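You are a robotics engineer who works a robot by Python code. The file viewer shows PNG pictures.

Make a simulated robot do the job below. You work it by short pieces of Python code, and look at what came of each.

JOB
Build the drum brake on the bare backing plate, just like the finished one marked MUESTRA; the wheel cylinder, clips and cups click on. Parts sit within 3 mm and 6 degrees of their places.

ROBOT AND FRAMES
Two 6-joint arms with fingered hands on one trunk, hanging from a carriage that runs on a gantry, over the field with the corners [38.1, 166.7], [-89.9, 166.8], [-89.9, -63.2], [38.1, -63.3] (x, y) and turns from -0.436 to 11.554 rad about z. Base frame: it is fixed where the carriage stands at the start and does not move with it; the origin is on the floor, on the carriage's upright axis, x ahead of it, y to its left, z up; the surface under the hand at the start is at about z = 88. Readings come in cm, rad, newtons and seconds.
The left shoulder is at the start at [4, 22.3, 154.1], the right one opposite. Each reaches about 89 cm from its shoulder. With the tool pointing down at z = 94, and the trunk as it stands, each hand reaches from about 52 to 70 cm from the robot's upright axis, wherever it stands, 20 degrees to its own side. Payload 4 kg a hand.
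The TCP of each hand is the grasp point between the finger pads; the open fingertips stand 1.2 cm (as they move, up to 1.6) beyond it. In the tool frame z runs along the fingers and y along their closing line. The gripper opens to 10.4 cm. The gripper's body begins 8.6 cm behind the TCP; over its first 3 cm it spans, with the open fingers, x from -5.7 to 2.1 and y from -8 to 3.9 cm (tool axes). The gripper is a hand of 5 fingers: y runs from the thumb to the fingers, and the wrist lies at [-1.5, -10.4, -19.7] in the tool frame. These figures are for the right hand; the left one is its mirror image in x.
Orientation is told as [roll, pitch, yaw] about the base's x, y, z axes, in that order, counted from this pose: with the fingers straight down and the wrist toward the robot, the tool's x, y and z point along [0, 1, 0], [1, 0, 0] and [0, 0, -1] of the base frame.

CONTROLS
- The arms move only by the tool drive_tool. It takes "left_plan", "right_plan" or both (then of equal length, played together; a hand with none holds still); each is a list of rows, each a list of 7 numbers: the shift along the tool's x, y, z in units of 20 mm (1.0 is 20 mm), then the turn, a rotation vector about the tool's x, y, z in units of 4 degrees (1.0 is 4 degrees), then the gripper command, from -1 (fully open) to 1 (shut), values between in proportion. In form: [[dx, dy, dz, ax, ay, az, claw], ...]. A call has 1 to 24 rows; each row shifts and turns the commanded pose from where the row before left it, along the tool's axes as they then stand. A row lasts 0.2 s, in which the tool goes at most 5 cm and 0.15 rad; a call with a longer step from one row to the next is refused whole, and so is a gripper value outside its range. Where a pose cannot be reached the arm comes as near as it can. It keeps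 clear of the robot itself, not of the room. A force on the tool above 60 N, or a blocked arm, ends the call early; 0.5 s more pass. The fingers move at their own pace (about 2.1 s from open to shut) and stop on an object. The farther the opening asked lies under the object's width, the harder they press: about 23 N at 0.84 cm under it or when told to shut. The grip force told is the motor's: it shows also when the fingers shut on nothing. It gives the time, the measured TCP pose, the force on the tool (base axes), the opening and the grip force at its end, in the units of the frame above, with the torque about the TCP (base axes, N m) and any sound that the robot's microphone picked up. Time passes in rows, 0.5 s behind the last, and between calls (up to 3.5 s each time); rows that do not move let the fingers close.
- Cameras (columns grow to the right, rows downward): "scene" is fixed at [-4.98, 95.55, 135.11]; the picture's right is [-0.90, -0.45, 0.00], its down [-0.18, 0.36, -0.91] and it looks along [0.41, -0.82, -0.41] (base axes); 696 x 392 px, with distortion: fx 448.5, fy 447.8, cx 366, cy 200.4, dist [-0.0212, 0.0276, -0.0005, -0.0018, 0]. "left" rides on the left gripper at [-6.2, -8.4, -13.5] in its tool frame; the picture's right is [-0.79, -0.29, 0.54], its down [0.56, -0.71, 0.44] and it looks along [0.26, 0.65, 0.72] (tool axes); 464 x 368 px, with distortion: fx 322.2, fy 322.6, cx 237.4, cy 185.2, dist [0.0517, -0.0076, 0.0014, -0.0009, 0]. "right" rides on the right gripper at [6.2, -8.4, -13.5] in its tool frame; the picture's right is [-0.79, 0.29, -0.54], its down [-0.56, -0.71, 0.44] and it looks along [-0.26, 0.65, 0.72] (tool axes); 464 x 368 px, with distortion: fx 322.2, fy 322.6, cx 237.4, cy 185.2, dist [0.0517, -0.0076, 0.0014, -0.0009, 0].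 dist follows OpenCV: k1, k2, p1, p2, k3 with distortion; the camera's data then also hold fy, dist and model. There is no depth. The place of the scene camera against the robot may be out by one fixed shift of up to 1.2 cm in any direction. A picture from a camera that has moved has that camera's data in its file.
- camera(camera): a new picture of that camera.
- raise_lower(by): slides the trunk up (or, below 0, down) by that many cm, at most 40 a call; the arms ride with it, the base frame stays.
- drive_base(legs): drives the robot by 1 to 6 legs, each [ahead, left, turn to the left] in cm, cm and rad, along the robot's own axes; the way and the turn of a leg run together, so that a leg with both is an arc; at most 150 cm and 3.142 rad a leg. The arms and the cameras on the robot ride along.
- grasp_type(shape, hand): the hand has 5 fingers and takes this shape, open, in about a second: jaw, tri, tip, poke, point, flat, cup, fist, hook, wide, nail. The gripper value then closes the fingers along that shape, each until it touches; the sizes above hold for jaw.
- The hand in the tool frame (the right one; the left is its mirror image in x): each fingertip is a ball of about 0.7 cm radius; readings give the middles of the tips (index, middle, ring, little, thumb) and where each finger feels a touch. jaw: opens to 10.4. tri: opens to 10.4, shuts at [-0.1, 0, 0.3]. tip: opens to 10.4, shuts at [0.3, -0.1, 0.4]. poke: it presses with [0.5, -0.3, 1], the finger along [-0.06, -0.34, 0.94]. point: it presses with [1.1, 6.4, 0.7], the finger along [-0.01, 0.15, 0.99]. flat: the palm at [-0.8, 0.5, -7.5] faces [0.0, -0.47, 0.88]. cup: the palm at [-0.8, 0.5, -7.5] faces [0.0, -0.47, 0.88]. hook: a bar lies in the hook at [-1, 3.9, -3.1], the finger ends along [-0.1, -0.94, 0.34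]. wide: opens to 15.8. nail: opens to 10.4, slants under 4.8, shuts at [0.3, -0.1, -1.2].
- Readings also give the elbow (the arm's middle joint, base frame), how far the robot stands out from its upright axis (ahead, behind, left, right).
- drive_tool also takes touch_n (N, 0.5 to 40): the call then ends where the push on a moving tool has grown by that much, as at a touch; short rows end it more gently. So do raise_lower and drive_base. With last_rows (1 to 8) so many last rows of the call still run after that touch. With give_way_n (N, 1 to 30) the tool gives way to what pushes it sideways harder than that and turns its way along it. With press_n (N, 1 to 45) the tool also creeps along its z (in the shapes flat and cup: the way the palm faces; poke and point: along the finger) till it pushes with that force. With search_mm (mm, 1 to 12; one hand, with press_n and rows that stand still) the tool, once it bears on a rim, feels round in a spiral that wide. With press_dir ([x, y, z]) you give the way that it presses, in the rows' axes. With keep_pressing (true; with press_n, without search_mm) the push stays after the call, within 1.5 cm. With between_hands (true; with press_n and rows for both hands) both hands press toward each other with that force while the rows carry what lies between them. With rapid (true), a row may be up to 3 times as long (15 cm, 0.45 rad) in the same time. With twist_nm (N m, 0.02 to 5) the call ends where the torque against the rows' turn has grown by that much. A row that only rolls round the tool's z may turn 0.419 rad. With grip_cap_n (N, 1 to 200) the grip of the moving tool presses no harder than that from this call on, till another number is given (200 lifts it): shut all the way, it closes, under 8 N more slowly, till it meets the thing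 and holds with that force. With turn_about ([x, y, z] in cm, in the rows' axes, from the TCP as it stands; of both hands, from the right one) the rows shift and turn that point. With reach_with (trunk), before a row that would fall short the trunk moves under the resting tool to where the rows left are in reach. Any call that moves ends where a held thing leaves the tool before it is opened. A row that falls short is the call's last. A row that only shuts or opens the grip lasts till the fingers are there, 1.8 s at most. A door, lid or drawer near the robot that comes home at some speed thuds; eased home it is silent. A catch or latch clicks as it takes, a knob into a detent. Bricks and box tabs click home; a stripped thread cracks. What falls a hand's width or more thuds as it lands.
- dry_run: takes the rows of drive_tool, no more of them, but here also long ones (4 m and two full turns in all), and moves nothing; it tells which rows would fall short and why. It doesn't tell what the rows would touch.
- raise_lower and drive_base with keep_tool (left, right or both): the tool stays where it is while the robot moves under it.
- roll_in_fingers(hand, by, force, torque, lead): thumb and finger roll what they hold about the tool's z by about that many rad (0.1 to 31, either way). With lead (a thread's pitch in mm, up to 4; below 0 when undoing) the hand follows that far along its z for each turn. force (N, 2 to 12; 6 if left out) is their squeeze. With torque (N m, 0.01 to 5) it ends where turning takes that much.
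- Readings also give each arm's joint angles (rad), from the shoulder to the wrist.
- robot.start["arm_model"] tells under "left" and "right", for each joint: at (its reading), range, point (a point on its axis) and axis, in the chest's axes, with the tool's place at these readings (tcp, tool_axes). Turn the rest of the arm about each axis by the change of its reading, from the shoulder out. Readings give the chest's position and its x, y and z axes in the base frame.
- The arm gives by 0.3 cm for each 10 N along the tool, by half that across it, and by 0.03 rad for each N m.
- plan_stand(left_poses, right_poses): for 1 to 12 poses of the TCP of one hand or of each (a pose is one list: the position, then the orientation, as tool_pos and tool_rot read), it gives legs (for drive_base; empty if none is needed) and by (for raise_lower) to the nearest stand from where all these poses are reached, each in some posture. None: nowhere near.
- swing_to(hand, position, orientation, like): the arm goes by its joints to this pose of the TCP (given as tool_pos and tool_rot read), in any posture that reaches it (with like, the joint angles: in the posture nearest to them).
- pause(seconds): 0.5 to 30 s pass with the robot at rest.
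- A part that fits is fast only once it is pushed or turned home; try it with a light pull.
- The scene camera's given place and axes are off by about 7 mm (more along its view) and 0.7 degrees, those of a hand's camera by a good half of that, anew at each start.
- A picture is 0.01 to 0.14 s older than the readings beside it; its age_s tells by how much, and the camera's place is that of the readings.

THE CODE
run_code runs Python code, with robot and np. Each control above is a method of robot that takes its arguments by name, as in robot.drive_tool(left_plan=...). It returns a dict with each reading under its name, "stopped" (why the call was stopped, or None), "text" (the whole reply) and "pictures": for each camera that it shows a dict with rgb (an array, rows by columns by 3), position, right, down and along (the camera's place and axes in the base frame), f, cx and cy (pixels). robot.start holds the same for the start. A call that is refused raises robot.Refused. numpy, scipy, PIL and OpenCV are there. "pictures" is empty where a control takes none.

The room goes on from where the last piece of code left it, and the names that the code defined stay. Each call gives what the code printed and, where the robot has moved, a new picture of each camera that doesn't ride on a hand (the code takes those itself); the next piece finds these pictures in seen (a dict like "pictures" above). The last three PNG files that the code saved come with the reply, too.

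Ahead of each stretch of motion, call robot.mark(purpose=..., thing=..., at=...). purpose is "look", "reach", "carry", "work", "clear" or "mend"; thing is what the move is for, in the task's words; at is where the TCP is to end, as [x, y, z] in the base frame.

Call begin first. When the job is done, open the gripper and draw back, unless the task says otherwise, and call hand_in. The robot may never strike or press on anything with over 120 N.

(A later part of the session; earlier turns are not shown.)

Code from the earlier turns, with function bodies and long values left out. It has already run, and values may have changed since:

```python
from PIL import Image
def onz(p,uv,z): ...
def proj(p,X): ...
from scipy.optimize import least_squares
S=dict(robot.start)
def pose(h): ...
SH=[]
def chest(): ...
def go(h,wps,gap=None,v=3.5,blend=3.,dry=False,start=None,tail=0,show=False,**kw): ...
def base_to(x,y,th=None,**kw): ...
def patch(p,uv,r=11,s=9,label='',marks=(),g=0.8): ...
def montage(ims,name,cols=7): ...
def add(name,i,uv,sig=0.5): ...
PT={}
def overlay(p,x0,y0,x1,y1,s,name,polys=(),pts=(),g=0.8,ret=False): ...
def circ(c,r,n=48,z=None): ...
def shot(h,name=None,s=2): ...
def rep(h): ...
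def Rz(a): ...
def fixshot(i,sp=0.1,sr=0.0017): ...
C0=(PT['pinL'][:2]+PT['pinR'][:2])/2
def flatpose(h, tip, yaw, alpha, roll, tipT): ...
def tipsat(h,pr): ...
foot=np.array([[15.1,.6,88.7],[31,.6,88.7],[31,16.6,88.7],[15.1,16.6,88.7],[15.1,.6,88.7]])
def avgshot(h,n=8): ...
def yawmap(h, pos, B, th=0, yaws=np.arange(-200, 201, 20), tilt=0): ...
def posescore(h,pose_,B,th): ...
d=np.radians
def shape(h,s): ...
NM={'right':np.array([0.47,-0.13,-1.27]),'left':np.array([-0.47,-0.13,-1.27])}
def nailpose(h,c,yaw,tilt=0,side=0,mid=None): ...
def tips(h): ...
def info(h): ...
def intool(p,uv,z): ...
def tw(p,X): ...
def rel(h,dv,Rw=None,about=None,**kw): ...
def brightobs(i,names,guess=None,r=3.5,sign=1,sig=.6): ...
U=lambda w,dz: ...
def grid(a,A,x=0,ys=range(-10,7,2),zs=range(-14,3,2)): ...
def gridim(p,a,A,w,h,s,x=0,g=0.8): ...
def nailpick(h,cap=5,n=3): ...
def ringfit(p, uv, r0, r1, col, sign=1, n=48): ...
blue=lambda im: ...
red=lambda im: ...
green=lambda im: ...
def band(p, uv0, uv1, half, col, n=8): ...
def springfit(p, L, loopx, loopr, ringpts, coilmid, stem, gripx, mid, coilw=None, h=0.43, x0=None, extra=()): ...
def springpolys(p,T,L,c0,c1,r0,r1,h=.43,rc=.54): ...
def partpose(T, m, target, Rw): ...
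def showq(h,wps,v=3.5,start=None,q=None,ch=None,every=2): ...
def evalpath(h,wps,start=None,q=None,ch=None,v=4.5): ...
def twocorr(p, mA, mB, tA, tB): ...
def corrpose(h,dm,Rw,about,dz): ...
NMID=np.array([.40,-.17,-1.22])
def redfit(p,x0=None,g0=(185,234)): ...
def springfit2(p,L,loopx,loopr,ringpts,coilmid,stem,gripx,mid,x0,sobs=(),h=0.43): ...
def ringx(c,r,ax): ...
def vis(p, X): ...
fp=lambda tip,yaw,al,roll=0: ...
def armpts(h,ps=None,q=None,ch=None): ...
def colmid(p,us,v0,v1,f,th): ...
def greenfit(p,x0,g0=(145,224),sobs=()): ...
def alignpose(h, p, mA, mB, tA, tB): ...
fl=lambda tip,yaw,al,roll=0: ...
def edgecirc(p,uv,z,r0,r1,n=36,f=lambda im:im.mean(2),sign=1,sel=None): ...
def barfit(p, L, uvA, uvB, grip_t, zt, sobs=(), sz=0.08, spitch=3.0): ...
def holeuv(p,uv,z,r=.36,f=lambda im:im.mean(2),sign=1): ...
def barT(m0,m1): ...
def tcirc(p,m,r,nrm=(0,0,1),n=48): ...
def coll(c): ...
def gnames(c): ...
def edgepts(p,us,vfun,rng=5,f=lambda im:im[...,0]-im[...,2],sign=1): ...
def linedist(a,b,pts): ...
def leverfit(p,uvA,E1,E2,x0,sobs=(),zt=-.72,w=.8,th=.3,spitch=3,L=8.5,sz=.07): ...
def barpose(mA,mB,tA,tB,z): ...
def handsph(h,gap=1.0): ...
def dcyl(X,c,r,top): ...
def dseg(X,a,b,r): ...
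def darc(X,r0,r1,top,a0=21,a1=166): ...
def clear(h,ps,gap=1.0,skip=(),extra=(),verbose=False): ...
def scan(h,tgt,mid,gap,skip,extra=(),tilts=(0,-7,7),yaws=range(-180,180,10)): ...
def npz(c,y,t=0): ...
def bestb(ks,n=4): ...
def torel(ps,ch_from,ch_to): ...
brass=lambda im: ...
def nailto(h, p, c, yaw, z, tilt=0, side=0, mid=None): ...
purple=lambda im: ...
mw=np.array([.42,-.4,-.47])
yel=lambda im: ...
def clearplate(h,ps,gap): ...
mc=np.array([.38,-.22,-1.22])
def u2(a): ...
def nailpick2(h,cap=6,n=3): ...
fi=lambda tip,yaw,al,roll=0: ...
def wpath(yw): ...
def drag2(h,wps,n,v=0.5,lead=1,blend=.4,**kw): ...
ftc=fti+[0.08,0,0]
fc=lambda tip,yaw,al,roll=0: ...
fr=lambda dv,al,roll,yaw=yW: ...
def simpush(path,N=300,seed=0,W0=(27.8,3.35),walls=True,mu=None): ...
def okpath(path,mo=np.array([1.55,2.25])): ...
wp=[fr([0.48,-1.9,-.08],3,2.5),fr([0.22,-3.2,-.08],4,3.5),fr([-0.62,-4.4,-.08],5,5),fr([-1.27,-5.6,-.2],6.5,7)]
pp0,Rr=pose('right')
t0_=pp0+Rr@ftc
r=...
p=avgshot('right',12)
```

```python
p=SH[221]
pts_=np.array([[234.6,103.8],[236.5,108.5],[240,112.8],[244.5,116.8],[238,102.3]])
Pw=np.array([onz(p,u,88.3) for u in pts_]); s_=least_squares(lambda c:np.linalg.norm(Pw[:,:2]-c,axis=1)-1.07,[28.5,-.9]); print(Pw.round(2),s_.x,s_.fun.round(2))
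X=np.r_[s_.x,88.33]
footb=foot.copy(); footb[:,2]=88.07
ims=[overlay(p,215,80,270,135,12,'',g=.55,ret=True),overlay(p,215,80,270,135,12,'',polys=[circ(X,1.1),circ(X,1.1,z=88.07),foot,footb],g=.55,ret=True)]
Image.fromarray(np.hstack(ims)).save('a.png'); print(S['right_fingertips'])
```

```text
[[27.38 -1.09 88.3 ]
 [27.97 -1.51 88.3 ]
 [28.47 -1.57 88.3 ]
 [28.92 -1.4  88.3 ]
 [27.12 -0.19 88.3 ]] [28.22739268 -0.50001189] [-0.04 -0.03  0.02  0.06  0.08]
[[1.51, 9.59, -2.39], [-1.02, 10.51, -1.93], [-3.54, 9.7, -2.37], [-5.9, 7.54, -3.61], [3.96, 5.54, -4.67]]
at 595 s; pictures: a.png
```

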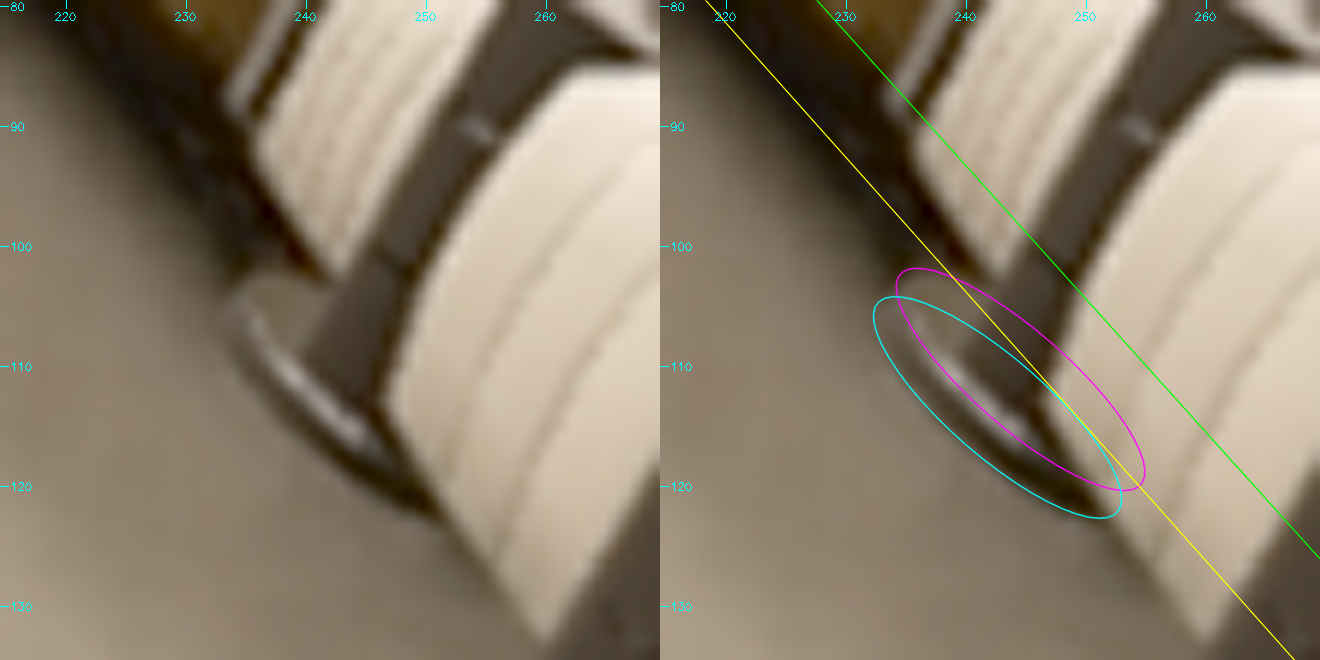

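```python
def sim2(path,yaw,N=400,seed=0):
    rg=np.random.default_rng(seed); t=rg.uniform(0,1,N); Wv=np.c_[28.2+.3*t+rg.normal(0,.08,N),-.5-.6*t]
    off=rg.normal(0,.12,(N,2)); mu=rg.uniform(.3,.9,N); pts=[]; f_=u2(yaw)[:2]; rt=np.array([f_[1],-f_[0]]); io=-2.52*rt-1.0*f_
    for a,b in zip(path[:-1],path[1:]):
        n=max(1,int(np.linalg.norm(np.array(b)-a)/.05)); pts+= [np.array(a)+(np.array(b)-a)*k/n for k in range(1,n+1)]
    prev=np.array(path[0],float); k_=.75**2/(.75**2+1.1**2)
    for f in pts:
        v=f-prev; prev=f; M=f+off; M[:,1]=np.where(M[:,0]<31.2,np.minimum(M[:,1],-.13),M[:,1])
        for F in (M,f+off+io):
            dd=Wv-F; L=np.linalg.norm(dd,axis=1); nn=dd/L[:,None]; tt=np.c_[-nn[:,1],nn[:,0]]
            pen=np.clip(1.62-L,0,.06); vt=np.clip((tt@v)*k_,-mu*pen,mu*pen); Wv=Wv+nn*pen[:,None]+tt*vt[:,None]
        Wv[:,1]=np.where(Wv[:,0]<31.2,np.minimum(Wv[:,1],-.5),Wv[:,1])
    return Wv
for path in ([(26,-.15),(31,-.1),(33,-.6),(38,-4.5)],[(26,-.15),(31,-.05),(33.5,0.),(38.5,-4)],[(26,-.15),(31,-.05),(32.5,0.3),(38,-4)],[(26,-.15),(30,-.05),(36,-5.5)]):
    for yw in (112,120):
        Wv=sim2(path,yw); print(path,yw,(np.hypot(*(Wv-C0[:2]).T)>17).mean(),np.median(Wv,0).round(1))
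```

```text
[(26, -0.15), (31, -0.1), (33, -0.6), (38, -4.5)] 112 1.0 [37.6 -6.1]
[(26, -0.15), (31, -0.1), (33, -0.6), (38, -4.5)] 120 1.0 [37.9 -6.1]
[(26, -0.15), (31, -0.05), (33.5, 0.0), (38.5, -4)] 112 1.0 [38.1 -5.6]
[(26, -0.15), (31, -0.05), (33.5, 0.0), (38.5, -4)] 120 1.0 [38.4 -5.6]
[(26, -0.15), (31, -0.05), (32.5, 0.3), (38, -4)] 112 1.0 [37.6 -5.6]
[(26, -0.15), (31, -0.05), (32.5, 0.3), (38, -4)] 120 1.0 [37.9 -5.6]
[(26, -0.15), (30, -0.05), (36, -5.5)] 112 0.995 [35.6 -7.1]
[(26, -0.15), (30, -0.05), (36, -5.5)] 120 0.995 [35.9 -7.1]
at 595 s; pictures: none, as the robot has not moved
```

```python
ftm=np.array([-1.0,10.5,-1.9]); yV=113
fm=lambda tip,al,roll,yaw=yV:flatpose('right',tip,yaw,al,roll,ftm)
robot.mark(purpose="reach", thing="washer", at=list(map(float,fm([25.9,-.25,88.65],13,7)[0])))
wp=[fm([30.5,-3.0,90.0],6,1,117),fm([26.0,-.7,89.4],5,3)]
print(evalpath('right',wp+[fm([25.9,-.25,88.65],13,7),fm([31,-.1,88.65],14,7),fm([38,-4.5,88.65],16,7)]))
r=go('right',wp,v=1.2,blend=1.5,touch_n=3); info('right')
if not r.get('stopped'):
    r=go('right',[fm([25.9,-.35,88.65],13,7)],v=.8,tail=2); info('right'); print(tips('right'),r.get('right_mean force'))
p=avgshot('right',4); print(tw(p,ftm))
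```

```text
(np.float64(0.646184677195772), array([-0.44525959,  0.66634771,  0.        ,  1.50017593,  1.73348857, -0.70715749, -1.70096749]), np.float64(0.22649730632349097))
right pos [28.61, -9.32, 83.55] rot [-0.048, -0.397, 1.997] F [-0.8, -0.5, -0.2] T [-0.04, 0.0, 0.02] gap 0.0 grip 0.0 t 599.1
{"right joints allow a turn about the tool's z of": [0.873, -1.92]}
idx [23.85 -2.75 89.39] thumb [23.41 -7.97 89.82] tool [1.51, 9.59, -2.39] [3.96, 5.54, -4.67]
right pos [29.38, -9.25, 83.94] rot [-0.129, -0.273, 2.006] F [0.0, 0.0, 0.1] T [0.02, 0.03, -0.03] gap 0.0 grip 0.1 t 601.3
{'left_mean force': [-0.16, 0.01, 0.22], 'right_mean force': [0.44, -1.01, 0.2], "right joints allow a turn about the tool's z of": [0.873, -1.92]}
idx [24.1  -2.17 88.62] thumb [23.49 -7.33 89.4 ] tool [1.51, 9.59, -2.39] [3.96, 5.54, -4.67]
[[24.1  -2.17 88.62]
 [26.04 -0.25 88.74]
 [28.67 -0.11 89.26]
 [31.7  -1.46 90.15]
 [23.49 -7.33 89.4 ]] [0.44, -1.01, 0.2]
shot 222 right
[26.08321356 -0.29894995 88.77478035]
at 601 s; pictures: scene
```

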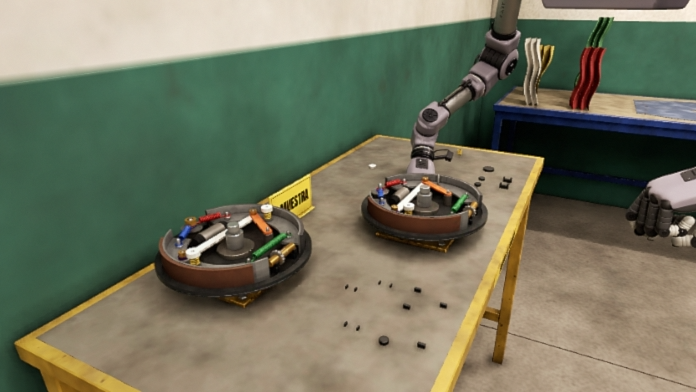

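```python
pp0,Rr=pose('right'); t0_=pp0+Rr@ftm
gm=lambda dv,al,roll,yaw=yV:flatpose('right',t0_+np.array(dv,float),yaw,al,roll,ftm)
r=go('right',[gm([0,0,-.27],14,6)],v=.3,tail=2); info('right'); print(tips('right'),r.get('right_mean force'))
```

```text
right pos [29.32, -9.45, 83.96] rot [-0.111, -0.24, 1.992] F [-0.4, 0.7, 1.0] T [0.13, 0.06, -0.01] gap 9.62 grip 0.0 t 603.4
{'left_mean force': [0.03, -0.15, 0.16], 'right_mean force': [0.26, -0.18, 1.39], 'right_touch': [[1.58, 9.51, -1.91], [-0.9, 10.54, -1.41], None, None, None], "right joints allow a turn about the tool's z of": [0.873, -1.92]}
idx [24.13 -2.23 88.5 ] thumb [23.46 -7.27 89.36] tool [1.51, 9.54, -2.52] [3.96, 5.54, -4.67]
touch [[24.08, -2.12, 87.89], [25.95, -0.13, 87.92], None, None, None]
[[24.13 -2.23 88.5 ]
 [26.07 -0.25 88.43]
 [28.71 -0.12 88.93]
 [31.72 -1.45 89.87]
 [23.46 -7.27 89.36]] [0.26, -0.18, 1.39]
at 603 s; pictures: scene
```

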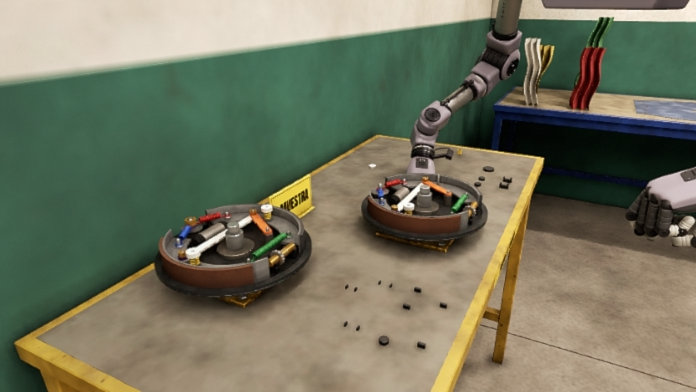

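```python
robot.mark(purpose="work", thing="washer", at=[41.5,-13.8,84.3])
pp0,Rr=pose('right'); t0_=pp0+Rr@ftm; print(t0_)
wp=[gm([1.0,0.1,-.08],14,6),gm([5.0,0.13,-.08],14,6),gm([7.0,-0.35,-.08],14,5),gm([12.3,-4.5,-.08],16,4)]
r=go('right',wp,v=.75,blend=1.0,tail=2); info('right'); print(tips('right'),r.get('right_mean force'))
robot.mark(purpose="clear", thing="washer", at=[44,-14,92])
pp0,Rr=pose('right'); t0_=pp0+Rr@ftm
r=go('right',[gm([-0.3,0.3,1.5],16,3),gm([2.5,0,6.5],14,0,110)],v=1.8,blend=1); rep('right')
p=avgshot('right',8); i=len(SH)-1
overlay(p,0,0,464,368,2,'a.png',polys=[circ([t0_[0]-.4,t0_[1]-1.6,88.33],1.1),foot],g=.6)
```

```text
[26.05921861 -0.25573626 88.39765918]
right pos [41.6, -14.02, 84.52] rot [-0.072, -0.215, 1.994] F [-0.6, 1.2, 4.3] T [0.39, 0.09, 0.08] gap 0.01 grip 0.1 t 608.5
{'left_mean force': [0.08, 0.16, -0.23], 'right_mean force': [-0.64, 0.75, 3.81], 'right_touch': [None, [-1.01, 10.49, -1.45], None, None, None], "right joints allow a turn about the tool's z of": [0.698, -1.92]}
idx [36.41 -6.6  88.82] thumb [ 35.85 -11.7   89.97] tool [1.52, 9.61, -2.42] [3.96, 5.54, -4.67]
touch [None, [38.35, -4.6, 88.24], None, None, None]
[[ 36.41  -6.6   88.82]
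 [ 38.36  -4.69  88.71]
 [ 41.    -4.51  89.15]
 [ 44.06  -5.78  90.06]
 [ 35.85 -11.7   89.97]] [-0.64, 0.75, 3.81]
right pos [43.23, -14.34, 90.7] rot [0.001, -0.234, 1.913] F [0.2, 0.1, -0.3] T [0.02, -0.03, -0.01] gap 0.01 grip 0.0 t 609.9
{"right joints allow a turn about the tool's z of": [0.349, -2.094]}
shot 223 right
at 610 s; pictures: scene, a.png
```

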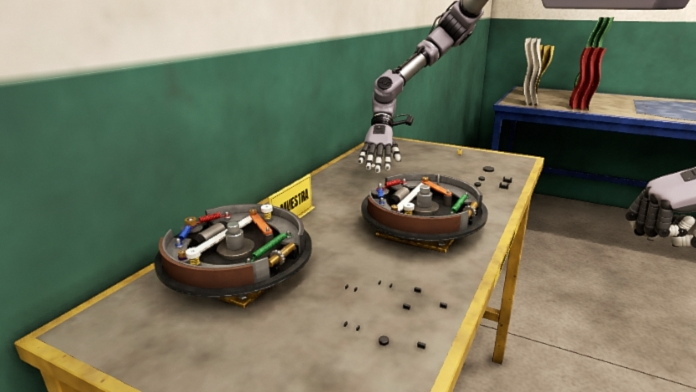

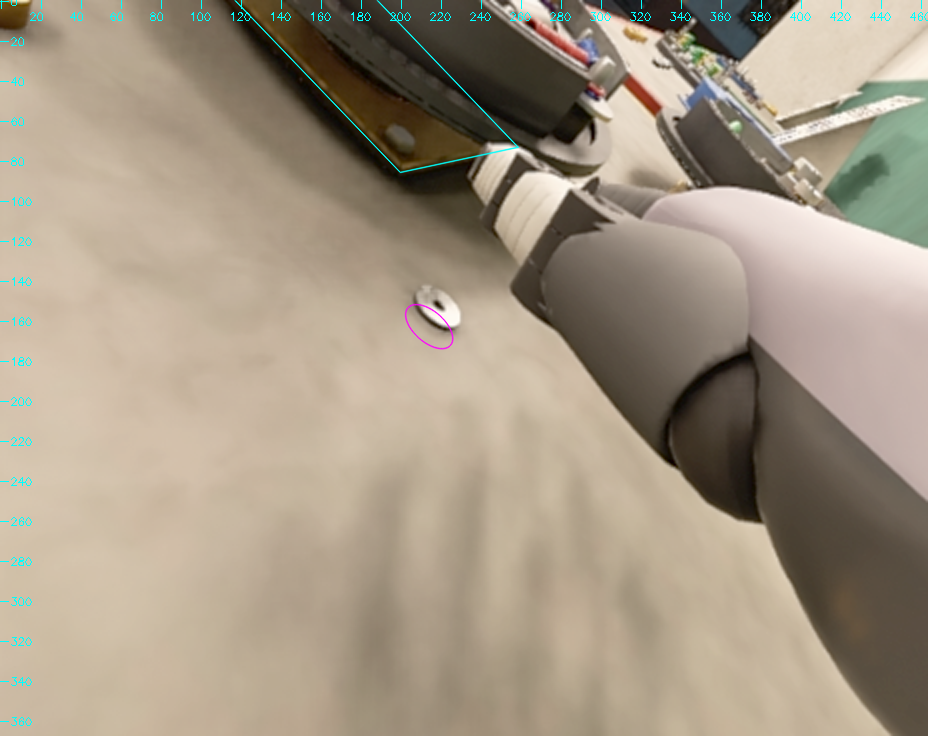

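```python
W4=onz(SH[223],(218.3,151.5),88.32); print(W4)
for z in (96.4,96.6):
  for t in (0,-5):
    print(z,t,[(y,round(float(c_[0]),2),c_[1]) for y in range(-45,80,4) for c_ in [clear('right',nailpose('right',np.r_[PT['pinR'][:2],z],y,tilt=t,mid=mw),2.2,['pinR'])] if c_[0]>-.05])
for yw in (45,60,75):
    pkW=npz([W4[0],W4[1],89.1],yw); print(yw,clearplate('right',pkW,3.3)[0])
    wp=[(np.array([40.5,-8.5,96.5]),npz([0,0,0],(yw+110)/2)[1]),U(pkW,6),U(pkW,3)]
    w,q_,dq=evalpath('right',wp+[pkW]); print(w,q_.round(2),dq)
    chB=(np.array([-24,-16,149.05]),Rz(d(50))); up=torel(U(pkW,12.5),chest(),chB); print(up[0])
    w,q_,dq=evalpath('right',wp+[U(pkW,12.5)]); hv=nailpose('right',PT['pinR']+[0,0,1],33,tilt=-5,mid=mw)
    print(evalpath('right',[U(hv,1),U(hv,-2.5)],start=up,q=q_,ch=chB))
```

```text
[37.37032372 -4.68839767 88.32      ]
96.4 0 []
96.4 -5 [(31, -0.01, 'rim')]
96.6 0 [(-21, -0.04, 'sR'), (27, -0.03, 'rim')]
96.6 -5 [(31, 0.09, 'sR'), (35, 0.12, 'rim'), (39, 0.09, 'rim'), (43, 0.07, 'rim'), (47, 0.05, 'rim'), (51, 0.04, 'rim'), (55, 0.04, 'rim'), (59, 0.03, 'rim'), (63, 0.01, 'rim'), (67, 0.0, 'rim'), (71, -0.01, 'rim'), (75, -0.01, 'rim'), (79, -0.01, 'rim')]
45 2.5
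0.44562263914665934 [-0.39  0.05  0.    1.73 -0.23 -0.73  0.45] 0.4470491664779124
[ 22.01853795 -10.3882012  100.41539901]
(np.float64(0.30360622886642186), array([-0.12922506, -0.09389117,  0.        ,  1.830314  , -0.24985589, -1.16266441,  0.29505244]), np.float64(0.136833848444598))
60 3.56
0.4578448163054665 [-0.4   0.13  0.    1.77  0.07 -0.72  0.09] 0.4334368101185855
[ 22.06924984 -10.28670476 100.41540573]
(np.float64(0.303639256737986), array([-0.12922506, -0.09389117,  0.        ,  1.830314  , -0.24985589, -1.16266441,  0.29505244]), np.float64(0.15867002729785784))
75 2.55
0.4735862611087982 [-0.39  0.23  0.    1.79  0.37 -0.76 -0.25] 0.4510005277856428
[ 22.09196455 -10.17554153 100.41541686]
(np.float64(0.3041907546389693), array([-0.12922506, -0.09389117,  0.        ,  1.830314  , -0.24985589, -1.16266441,  0.29505244]), np.float64(0.1650107935225668))
at 610 s; pictures: none, as the robot has not moved
```

```python
print(NMID,NM,mw,mc)
info('right'); print(chest())
print({k:np.round(v,2) for k,v in PT.items()})
```

```text
[ 0.4  -0.17 -1.22] {'right': array([ 0.47, -0.13, -1.27]), 'left': array([-0.47, -0.13, -1.27])} [ 0.42 -0.4  -0.47] [ 0.38 -0.22 -1.22]
right pos [43.23, -14.34, 90.7] rot [0.001, -0.234, 1.913] F [0.2, 0.1, -0.3] T [0.02, -0.03, -0.01] gap 0.01 grip 0.0 t 609.9
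{'taken': ''}
idx [38.85 -6.57 95.28] thumb [ 38.06 -11.61  96.53] tool [1.52, 9.61, -2.42] [3.96, 5.54, -4.67]
(array([ -6.06, -19.96, 149.01]), array([[ 4.68328774e-01, -8.83554266e-01, -1.38359676e-04],
       [ 8.83554276e-01,  4.68328764e-01,  9.68358502e-05],
       [-2.07619127e-05, -1.67599298e-04,  9.99999986e-01]]))
{'washer': array([ 31.81, -25.43,  88.29]), 'cup2': array([ 50.99, -23.15,  88.83]), 'clipS1': array([ 43.63, -19.49,  88.81]), 'bhole': array([48.97, -7.77, 90.36]), 'oval': array([ 11.76, -19.28,  88.43]), 'clipS2': array([  8.33, -12.88,  88.74]), 'disc1': array([ 18.04, -23.17,  88.62]), 'pinR': array([23.06, -0.86, 98.07]), 'bp1': array([ 55.61, -12.73,  91.64]), 'bp3': array([40.38, -9.95, 91.59]), 'hub': array([23.07,  8.8 , 98.5 ]), 'anchor': array([33.84,  8.85, 97.24]), 'lev': array([19.05,  4.21, 96.77]), 'stud1': array([28.82, 10.23, 93.69]), 'stud2': array([28.82,  7.39, 93.69]), 'm_anchor': array([58.72, 41.83, 97.23]), 'm_pinBlue': array([55.4 , 48.06, 96.77]), 'm_pinRed': array([55.35, 35.6 , 96.79]), 'm_hub': array([48.04, 41.74, 98.55]), 'm_cupR': array([47.98, 32.09, 98.16]), 'm_cupL': array([48.03, 51.51, 98.17]), 'm_clipR': array([51.23, 32.59, 96.84]), 'm_clipL': array([51.26, 51.  , 96.85]), 'm_lev': array([44.  , 37.19, 96.69]), 'm_gR': array([40.07, 36.22, 96.45]), 'm_gL': array([40.1 , 47.38, 96.47]), 'gloop1': array([40.32, 17.23, 88.24]), 'rloop1': array([30.78, 29.86, 88.19]), 'pinL': array([23.05, 18.51, 98.07]), 'sA': array([29.39, 57.64, 88.54]), 'sB': array([19.91, 41.89, 89.25]), 'purple': array([14.9 , 35.8 , 88.42]), 'bp2': array([51.75, -9.03, 92.35]), 'gloop2': array([42.31, 28.18, 88.23]), 'cup1': array([36.72,  4.14, 88.85]), 'dp1': array([ 45.53, -35.24,  91.82]), 'dp2': array([ 48.51, -39.42,  91.94]), 'dhole':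 array([ 49.07, -42.52,  90.37]), 'dp3': array([ 44.67, -49.94,  91.66]), 'clipA': array([20.9 , -2.28, 89.05]), 'sL': array([26.3 , 18.05, 96.8 ]), 'sR': array([26.17, -0.4 , 96.85]), 'rL': array([30.57, 15.12, 96.66]), 'rR': array([30.43,  2.57, 96.74]), 'gL': array([15.13, 14.46, 96.42]), 'gR': array([15.04,  3.16, 96.42]), 'earA': array([11.6 , 11.37, 94.93]), 'earB': array([13.71, 11.37, 94.94]), 'earC': array([11.58,  6.25, 95.01]), 'rloop2': array([27.75, 23.43, 88.19]), 'footA': array([15.2 , 16.44, 88.6 ]), 'footB': array([30.96, 16.17, 88.51]), 'boltA': array([16.33, 15.43, 89.3 ]), 'cornL': array([30.83, 12.03, 95.3 ]), 'sLb': array([26.26, 17.98, 95.63]), 'levb': array([19.05,  4.21, 95.7 ]), 'sLc': array([26.29, 18.09, 95.98]), 'sL2': array([26.27, 18.01, 96.8 ]), 'pinLb': array([23.05, 18.51, 95.3 ]), 'pinLw': array([23.05, 18.51, 95.55])}
at 610 s; pictures: none, as the robot has not moved
```

```python
for yw in (45,60,75):
    pkW=npz([W4[0],W4[1],89.1],yw)
    wps=[(np.array([40.5,-8.5,96.5]),npz([0,0,0],(yw+110)/2)[1]),U(pkW,6),U(pkW,3)]
    print(yw,evalpath('right',wps+[pkW])[0],clearplate('right',pkW,3.3),clearplate('right',U(pkW,3),3.3),clearplate('right',wps[0],10))
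p=shot('scene') ; p=SH[-1]
overlay(p,250,80,560,300,3,'a.png',polys=[circ(W4,1.1)])
```

```text
45 0.44562263914665934 (2.5, [6.2, -8.4, -13.5, 2.5], 0.33) (4.86, [0.7, 2.2, -1.2, 0.7], 3.33) (7.48, [0.8, 6.0, -1.4, 0.8], 8.95)
60 0.4578448163054665 (3.56, [1.0, 3.4, -6.5, 1.0], 0.33) (3.76, [0.9, 4.3, -3.1, 0.9], 3.33) (6.8, [0.8, 6.0, -1.4, 0.8], 8.95)
75 0.4735862611087982 (2.55, [0.9, 4.1, -4.6, 1.0], 0.33) (2.61, [0.9, 4.5, -3.6, 0.9], 3.33) (6.19, [0.8, 6.0, -1.4, 0.8], 8.95)
shot 224 scene
at 610 s; pictures: a.png
```

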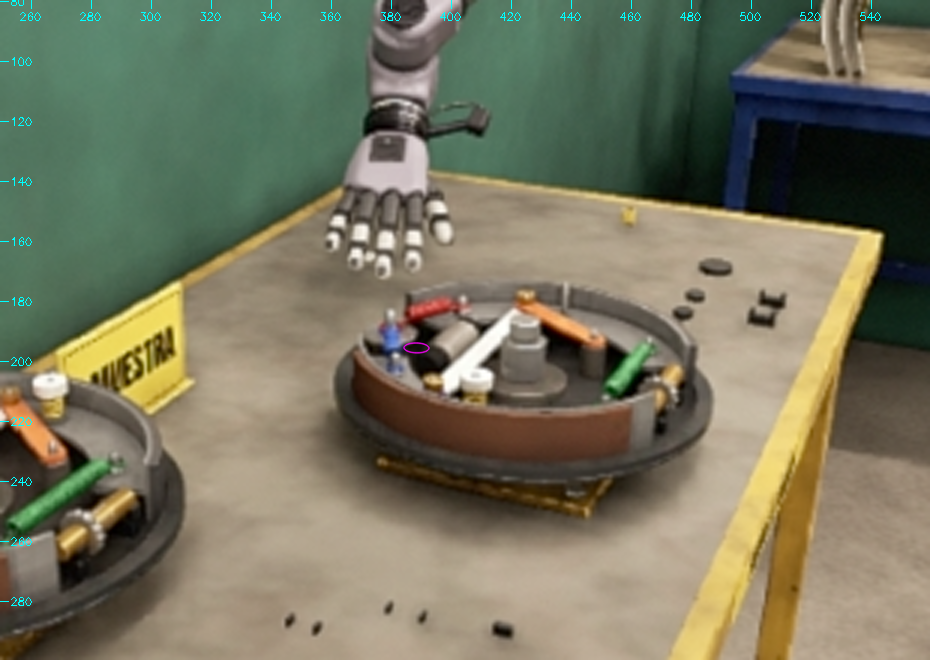

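```python
yw=55
pkW=npz([W4[0],W4[1],89.1],yw)
robot.mark(purpose='reach',thing='hold-down washer',at=[float(x) for x in pkW[0]])
go('right',[(np.array([40.3,-8.5,96.5]),npz([0,0,0],(yw+110)/2)[1])],v=3)
shape('right','nail')
go('right',[U(pkW,5.5),U(pkW,2.8)],gap=3.3,v=2.5,tail=1)
info('right')
p=avgshot('right')
print(proj(p,W4))
u=proj(p,W4).ravel()
overlay(p,140,160,340,340,5,'a.png',polys=[circ(W4,1.1),circ(W4,.3)])
```

```text
right pos [37.68, -4.71, 90.58] rot [0.0, 0.001, 0.96] F [0.4, -0.3, 0.6] T [0.0, -0.01, 0.02] gap 3.25 grip 0.0 t 615.5
{"right joints allow a turn about the tool's z of": [2.443, -2.443]}
idx [38.35 -2.42 91.75] thumb [36.26 -6.72 91.86] tool [0.76, 2.26, -1.17] [0.01, -2.46, -1.28]
shot 225 right
[206.84770246 261.83275091]
at 615 s; pictures: scene, a.png
```

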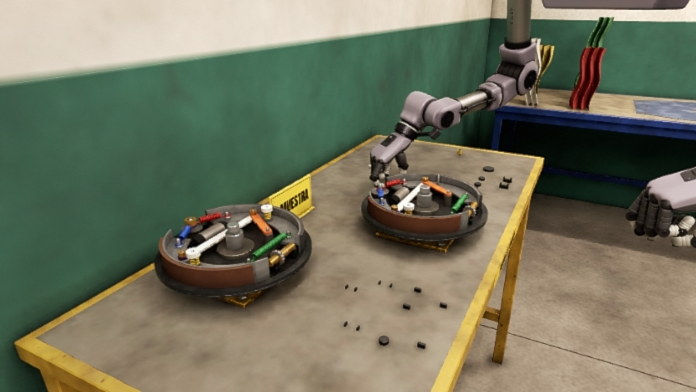

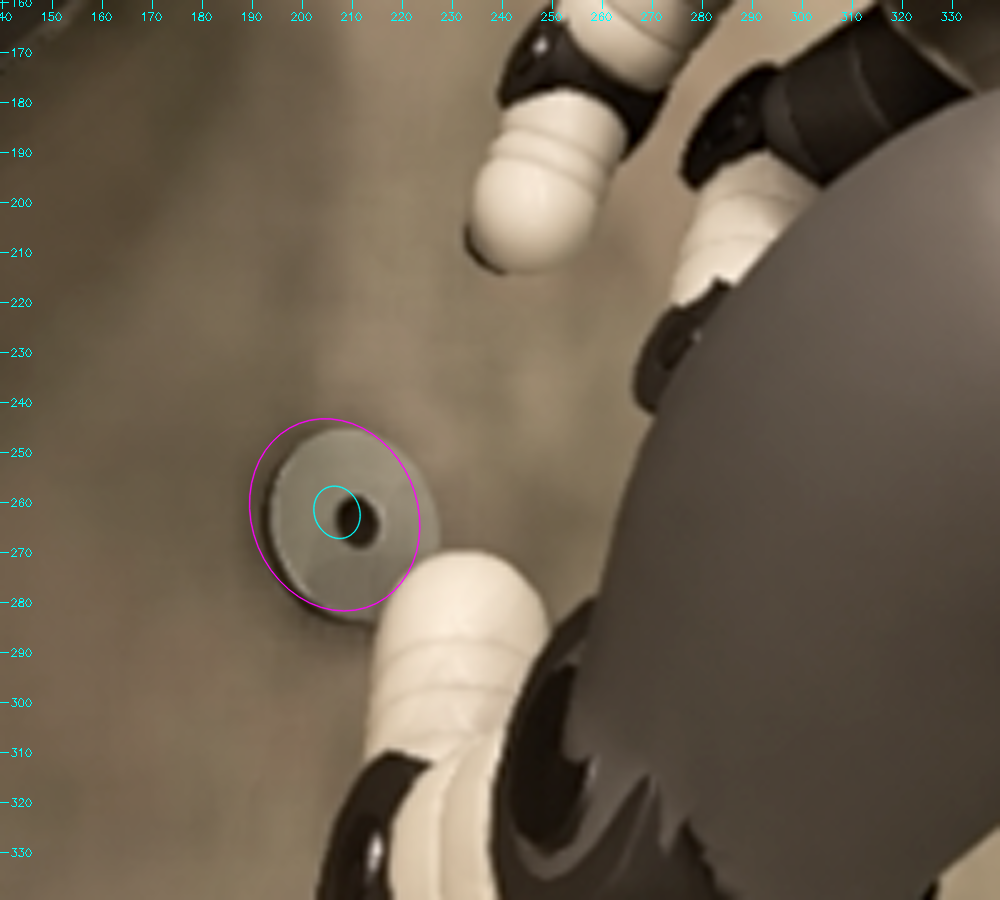

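```python
c,r,s_=edgecirc(p,(211,263.5),88.32,.12,.55); print(c,r,s_)
assert abs(r-.29)<.08
pk=nailto('right',p,c,yw,89.15,mid=np.array([.45,-.25,-1.22]))
print(pk[0],pose('right')[0])
go('right',[pk],v=1.1,touch_n=2.5); info('right')
nailpick('right',5)
```

```text
[37.61546846 -4.83152403 88.32      ] 0.2921150862221717 0.008727715628705467
[38.01200295 -4.83497832 87.93      ] [37.68 -4.71 90.58]
right pos [38.12, -4.82, 88.07] rot [0.0, -0.001, 0.96] F [-0.5, -0.2, 0.6] T [-0.03, 0.01, 0.01] gap 3.25 grip 0.2 t 617.1
{"right joints allow a turn about the tool's z of": [2.793, -2.618]}
idx [38.79 -2.53 89.24] thumb [36.7  -6.83 89.35] tool [0.76, 2.26, -1.17] [0.01, -2.46, -1.28]
right pos [38.15, -4.86, 87.62] rot [0.0, 0.001, 0.96] F [-0.4, 0.7, 2.2] T [-0.04, 0.05, -0.01] gap 3.27 grip 0.0 t 618.4
{'left_mean force': [-0.01, -0.33, 0.27], 'right_mean force': [0.1, 0.0, 0.27], 'right_touch': [[1.16, 1.8, -0.46], None, None, None, [0.47, -2.05, -0.47]], "right joints allow a turn about the tool's z of": [2.793, -2.793]}
right pos [38.17, -4.85, 87.57] rot [0.002, 0.001, 0.96] F [-0.4, -0.6, 2.3] T [0.0, 0.02, 0.02] gap 1.64 grip 4.1 t 619.7
{'left_mean force': [0.26, 0.06, -0.02], 'right_mean force': [-0.12, -0.54, 2.53], 'right_touch': [[0.52, 0.86, -0.69], None, None, None, [0.32, -1.4, -0.71]], "right joints allow a turn about the tool's z of": [2.793, -2.967]}
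idx [38.28 -3.45 88.83] thumb [37.  -6.3 89. ] tool [0.72, 1.21, -1.26] [0.13, -1.86, -1.43]
touch [[38.24, -3.85, 88.26], None, None, None, [37.11, -5.81, 88.28]]
at 620 s; pictures: scene
```

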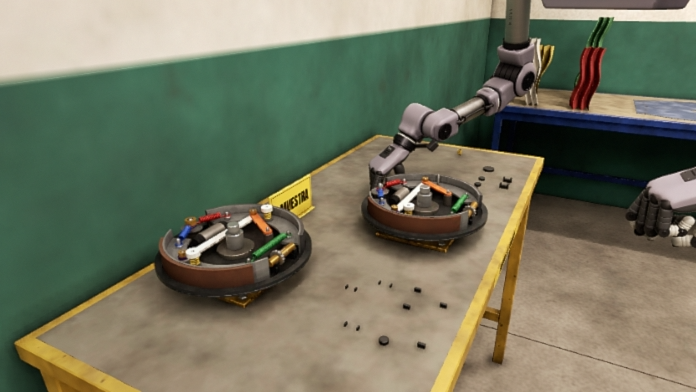

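```python
robot.mark(purpose='carry',thing='hold-down washer',at=[23.4,-0.9,96.2])
rel('right',[0,0,3.2],v=.8); info('right')
p=avgshot('right')
overlay(p,170,190,300,310,7,'a.png',polys=[tcirc(p,mw+[0,0,-.25],1.1),tcirc(p,mw+[0,0,-.25],.3)])
```

```text
right pos [38.04, -4.72, 90.43] rot [0.0, 0.001, 0.96] F [0.5, -0.3, -0.5] T [0.0, -0.04, 0.04] gap 1.44 grip 4.9 t 621.6
{'right_touch': [[0.43, 0.65, -0.69], None, None, None, [0.31, -1.4, -0.57]], "right joints allow a turn about the tool's z of": [2.443, -2.443]}
idx [38.14 -3.31 91.69] thumb [36.96 -6.26 91.73] tool [0.72, 1.21, -1.26] [0.0, -1.88, -1.3]
touch [[38.06, -3.94, 91.12], None, None, None, [36.98, -5.69, 91.0]]
shot 226 right
at 622 s; pictures: scene, a.png
```

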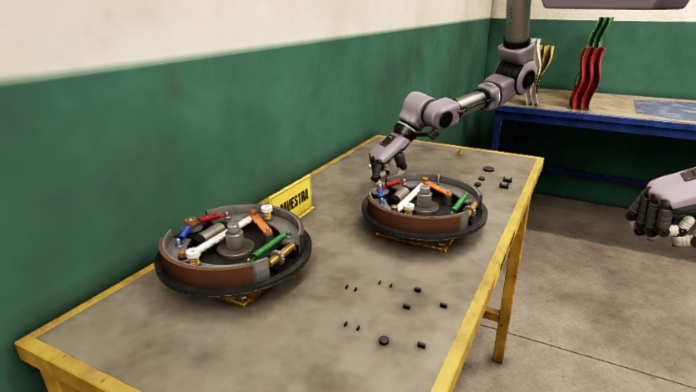

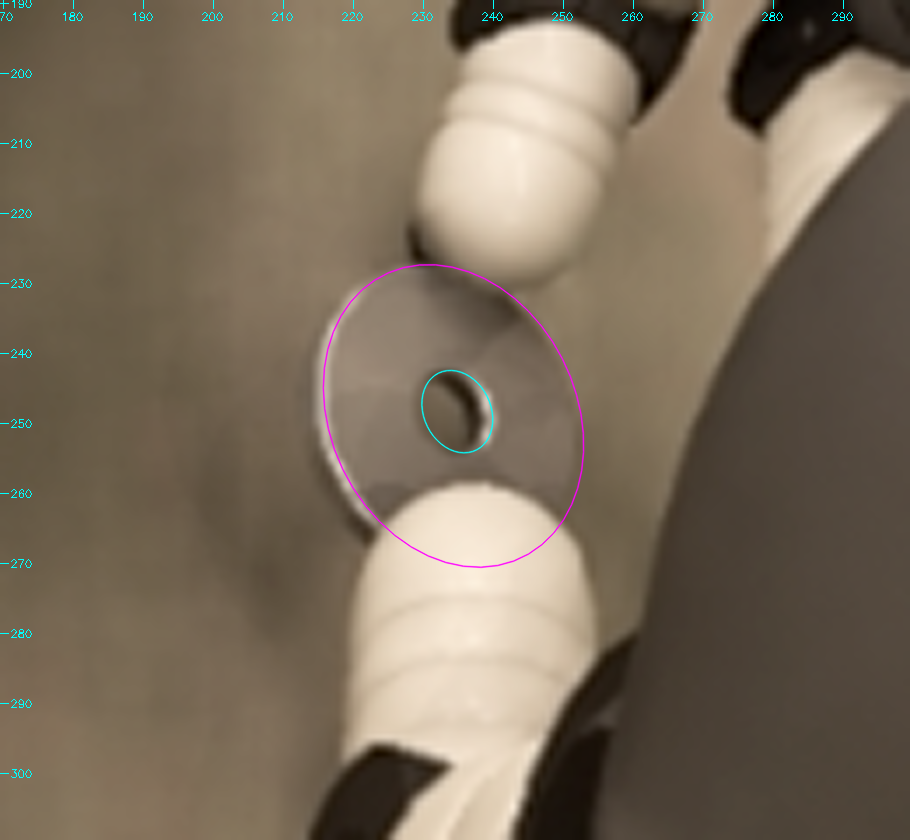

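```python
mt=intool(p,(235,248.3),-.72); print(mt); mw2=mt+[0,0,.25]
pR=PT['pinR'].copy()
for yaw in (20,27,34,41,50):
  for tilt in (0,-5):
    w=nailpose('right',[pR[0],pR[1],96.3],yaw,tilt,mid=mw2)
    print(yaw,tilt,np.round(clear('right',w,1.5,skip=('pinR',))[0],2),clear('right',w,1.5,skip=('pinR',))[1],np.round(clear('right',w,2.3,skip=('pinR',))[0],2),clear('right',w,2.3,skip=('pinR',))[1],
      round(evalpath('right',[U(pose('right'),10),U(w,4),w])[0],2))
c_,H_=chest()
for B in [(-24,-16,50),(-20,-18,52),(-16,-19,55)]:
    ch=(np.array([B[0],B[1],c_[2]]),Rz(d(B[2])))
    p0,R_=pose('right'); p0=p0+[0,0,10]
    st=(ch[0]+ch[1]@H_.T@(p0-c_),ch[1]@H_.T@R_)
    w=nailpose('right',[pR[0],pR[1],96.3],34,-5,mid=mw2)
    print(B,st[0].round(1),evalpath('right',[U(w,4),w],start=st,ch=ch)[0])
```

```text
[ 0.40815232 -0.39962626 -0.72      ]
20 0 -0.38 sR -0.41 sR -1
20 -5 -0.52 sR -0.52 sR -1
27 0 -0.26 rim -0.32 rim -1
27 -5 -0.15 sR -0.16 sR -1
34 0 -0.32 rim -0.36 rim -1
34 -5 -0.09 rim -0.13 rim -1
41 0 -0.36 rim -0.42 rim -1
41 -5 -0.14 rim -0.21 rim -1
50 0 -0.36 rim -0.46 rim -1
50 -5 -0.17 rim -0.25 rim -1
(-24, -16, 50) [ 22.3 -10.3 100.4] 0.3068054302858346
(-20, -18, 52) [ 26.1 -10.7 100.4] 0.17967699608873997
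(-16, -19, 55) [ 29.7  -9.3 100.4] 0.07527704150596953
at 622 s; pictures: none, as the robot has not moved
```

```python
p0,R_=pose('right')
go('right',[(np.array([p0[0],p0[1],100.4]),R_)],v=2.2)
base_to(-24,-16,d(50)); info('right'); print(chest()[0])
wW=nailpose('right',[pR[0],pR[1],98.07+1.1],34,-5,mid=mw2)
print(wW[0],evalpath('right',[U(wW,1),wW])[0])
go('right',[U(wW,1.2),wW],v=2,tail=1); info('right')
p=avgshot('right')
overlay(p,0,0,464,368,2,'a.png',polys=[tcirc(p,mt,1.1),tcirc(p,mt,.3),circ(pR,.23)],pts=[PT[k] for k in ('sR','lev','hub','rR','anchor','gR','pinR')])
overlay(p,170,190,300,310,7,'b.png',polys=[tcirc(p,mt,1.1),tcirc(p,mt,.3),circ(pR,.23)],pts=[pR])
```

```text
right pos [22.28, -10.54, 100.54] rot [0.003, -0.001, 0.75] F [-0.7, -0.2, -0.2] T [0.01, -0.01, -0.01] gap 1.44 grip 5.1 t 625.3
{'right_touch': [[0.42, 0.73, -0.54], None, None, None, [0.42, -1.38, -0.58]]}
idx [ 22.68  -9.19 101.8 ] thumb [ 20.75 -11.75 101.84] tool [0.72, 1.21, -1.26] [0.16, -1.94, -1.3]
touch [[22.53, -9.74, 101.08], None, None, None, [20.98, -11.18, 101.12]]
[-23.81 -16.12 149.15]
[23.58791949 -0.99409236 98.66695877] 0.297579181219995
right pos [23.74, -0.85, 98.55] rot [-0.002, 0.088, 0.591] F [0.2, -0.1, -1.0] T [0.02, 0.01, 0.01] gap 1.44 grip 4.7 t 627.2
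{'right_touch': [[0.39, 0.68, -0.58], None, None, None, [0.32, -1.41, -0.68]], "right joints allow a turn about the tool's z of": [0.349, -2.094]}
idx [24.43  0.48 99.7 ] thumb [ 22.14  -1.73 100.02] tool [0.72, 1.21, -1.26] [0.16, -1.94, -1.3]
touch [[24.13, -0.12, 99.07], None, None, None, [22.44, -1.33, 99.35]]
shot 227 right
at 627 s; pictures: scene, a.png, b.png
```

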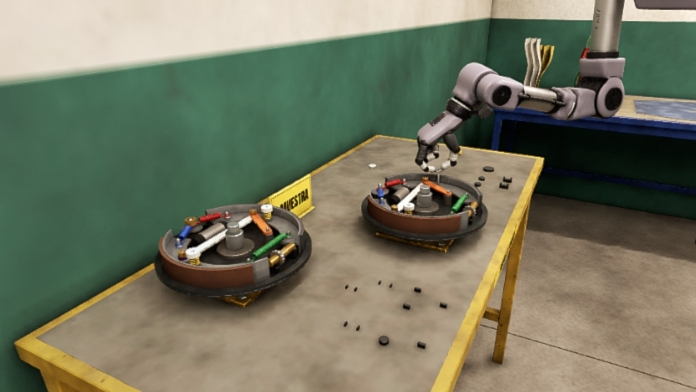

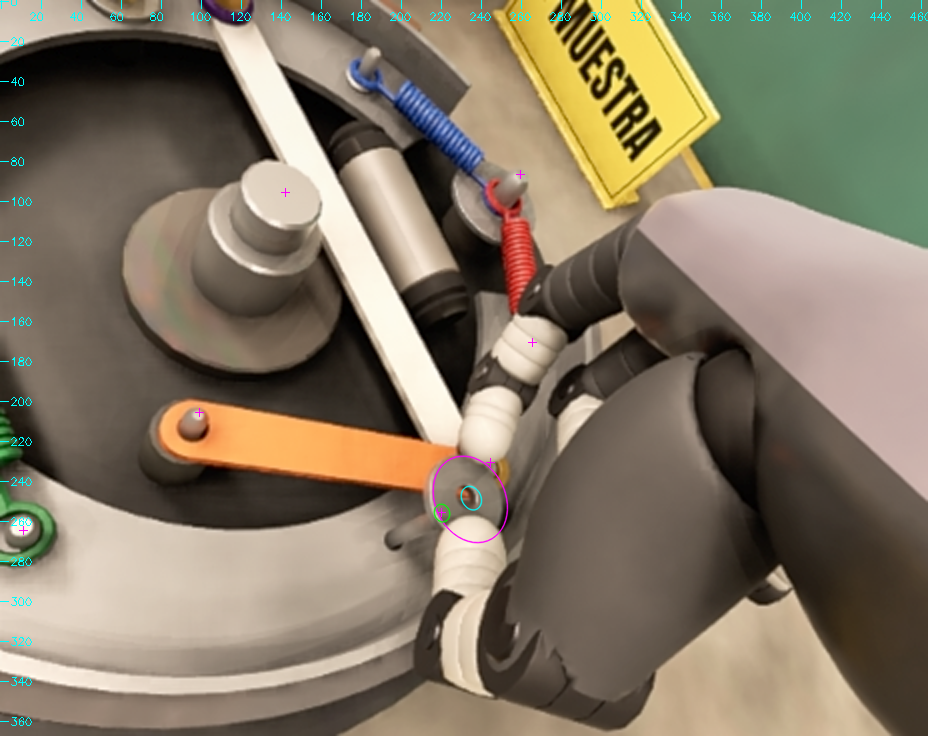

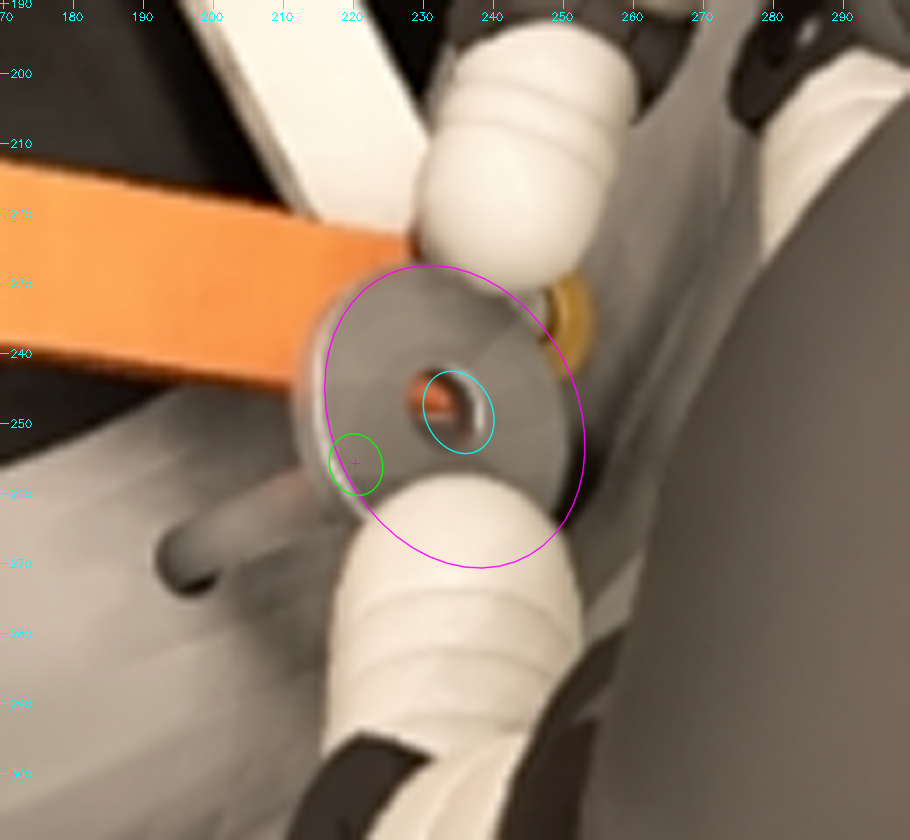

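```python
PT['pinRb']=np.array([23.06,-0.86,95.3])
ks=['hub','lev','anchor','gR','rL','pinRb','levb']
montage([patch(p,proj(p,PT[k]).ravel(),r=24 if k=='hub' else 12,s=5 if k=='hub' else 10,label=k,marks=[proj(p,PT[k]).ravel()])[:245,:245] for k in ks]+[patch(p,(233,248),r=12,s=10,label='hole')[:245,:245]],'a.png',cols=4)
for k in ks: print(k,proj(p,PT[k]).round(1))
print(edgecirc(p,(140.5,97),98.5,.7,1.4,sign=-1))
```

```text
hub [142.1  95.7]
lev [ 99.2 205.6]
anchor [259.9  86.6]
gR [ 11.1 264.7]
rL [186.8  25.3]
pinRb [197.8 265.6]
levb [ 95.1 212.3]
(array([22.89884533,  8.75072105, 98.5       ]), np.float64(1.0242689956295943), np.float64(0.05066001139489484))
at 627 s; pictures: a.png
```

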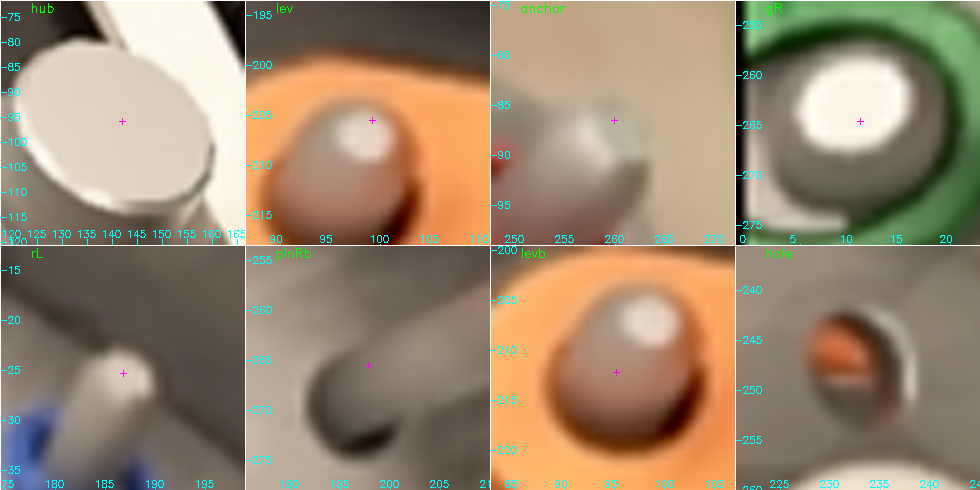

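```python
i=p['i']
add('hub',i,proj(p,np.array([22.899,8.751,98.5])).ravel(),.6); add('lev',i,(98.4,207.0),.5); add('anchor',i,(259.7,88.0),1.0); add('rL',i,(186.5,25.8),.8); add('gR',i,(10.3,263.2),2.0)
fixshot(i,sp=.12)
def shaft(P0,z0,z1,r):
    v=np.cross([0,0,1],P0-p['position']); v/=np.linalg.norm(v)
    return [np.array([[P0[0],P0[1],z0],[P0[0],P0[1],z1]])+s*r*v for s in (-1,1)]
mt=intool(p,(233.3,247.9),-.72); print(mt)
overlay(p,175,215,265,290,11,'b.png',polys=[tcirc(p,mt,1.1),tcirc(p,mt,.3),circ(pR,.23),circ(PT['pinRb'],.3)]+shaft(pR,95.3,98.07,.23),pts=[pR],g=.7)
print(onz(p,(196.3,269.5),95.3), tw(p,mt+[0,0,.25]))
```

```text
DP [0.06 0.03 0.05] [ 0.    0.02 -0.01] [ 2.5  0.  -0.5 -0.7 -0.6 -0.4 -0.5  0.4 -0.3  1.5]
[ 0.50293672 -0.43302163 -0.72      ]
[22.94168686 -0.98698701 95.3       ] [23.16538306 -0.74441194 99.22064674]
at 627 s; pictures: b.png
```

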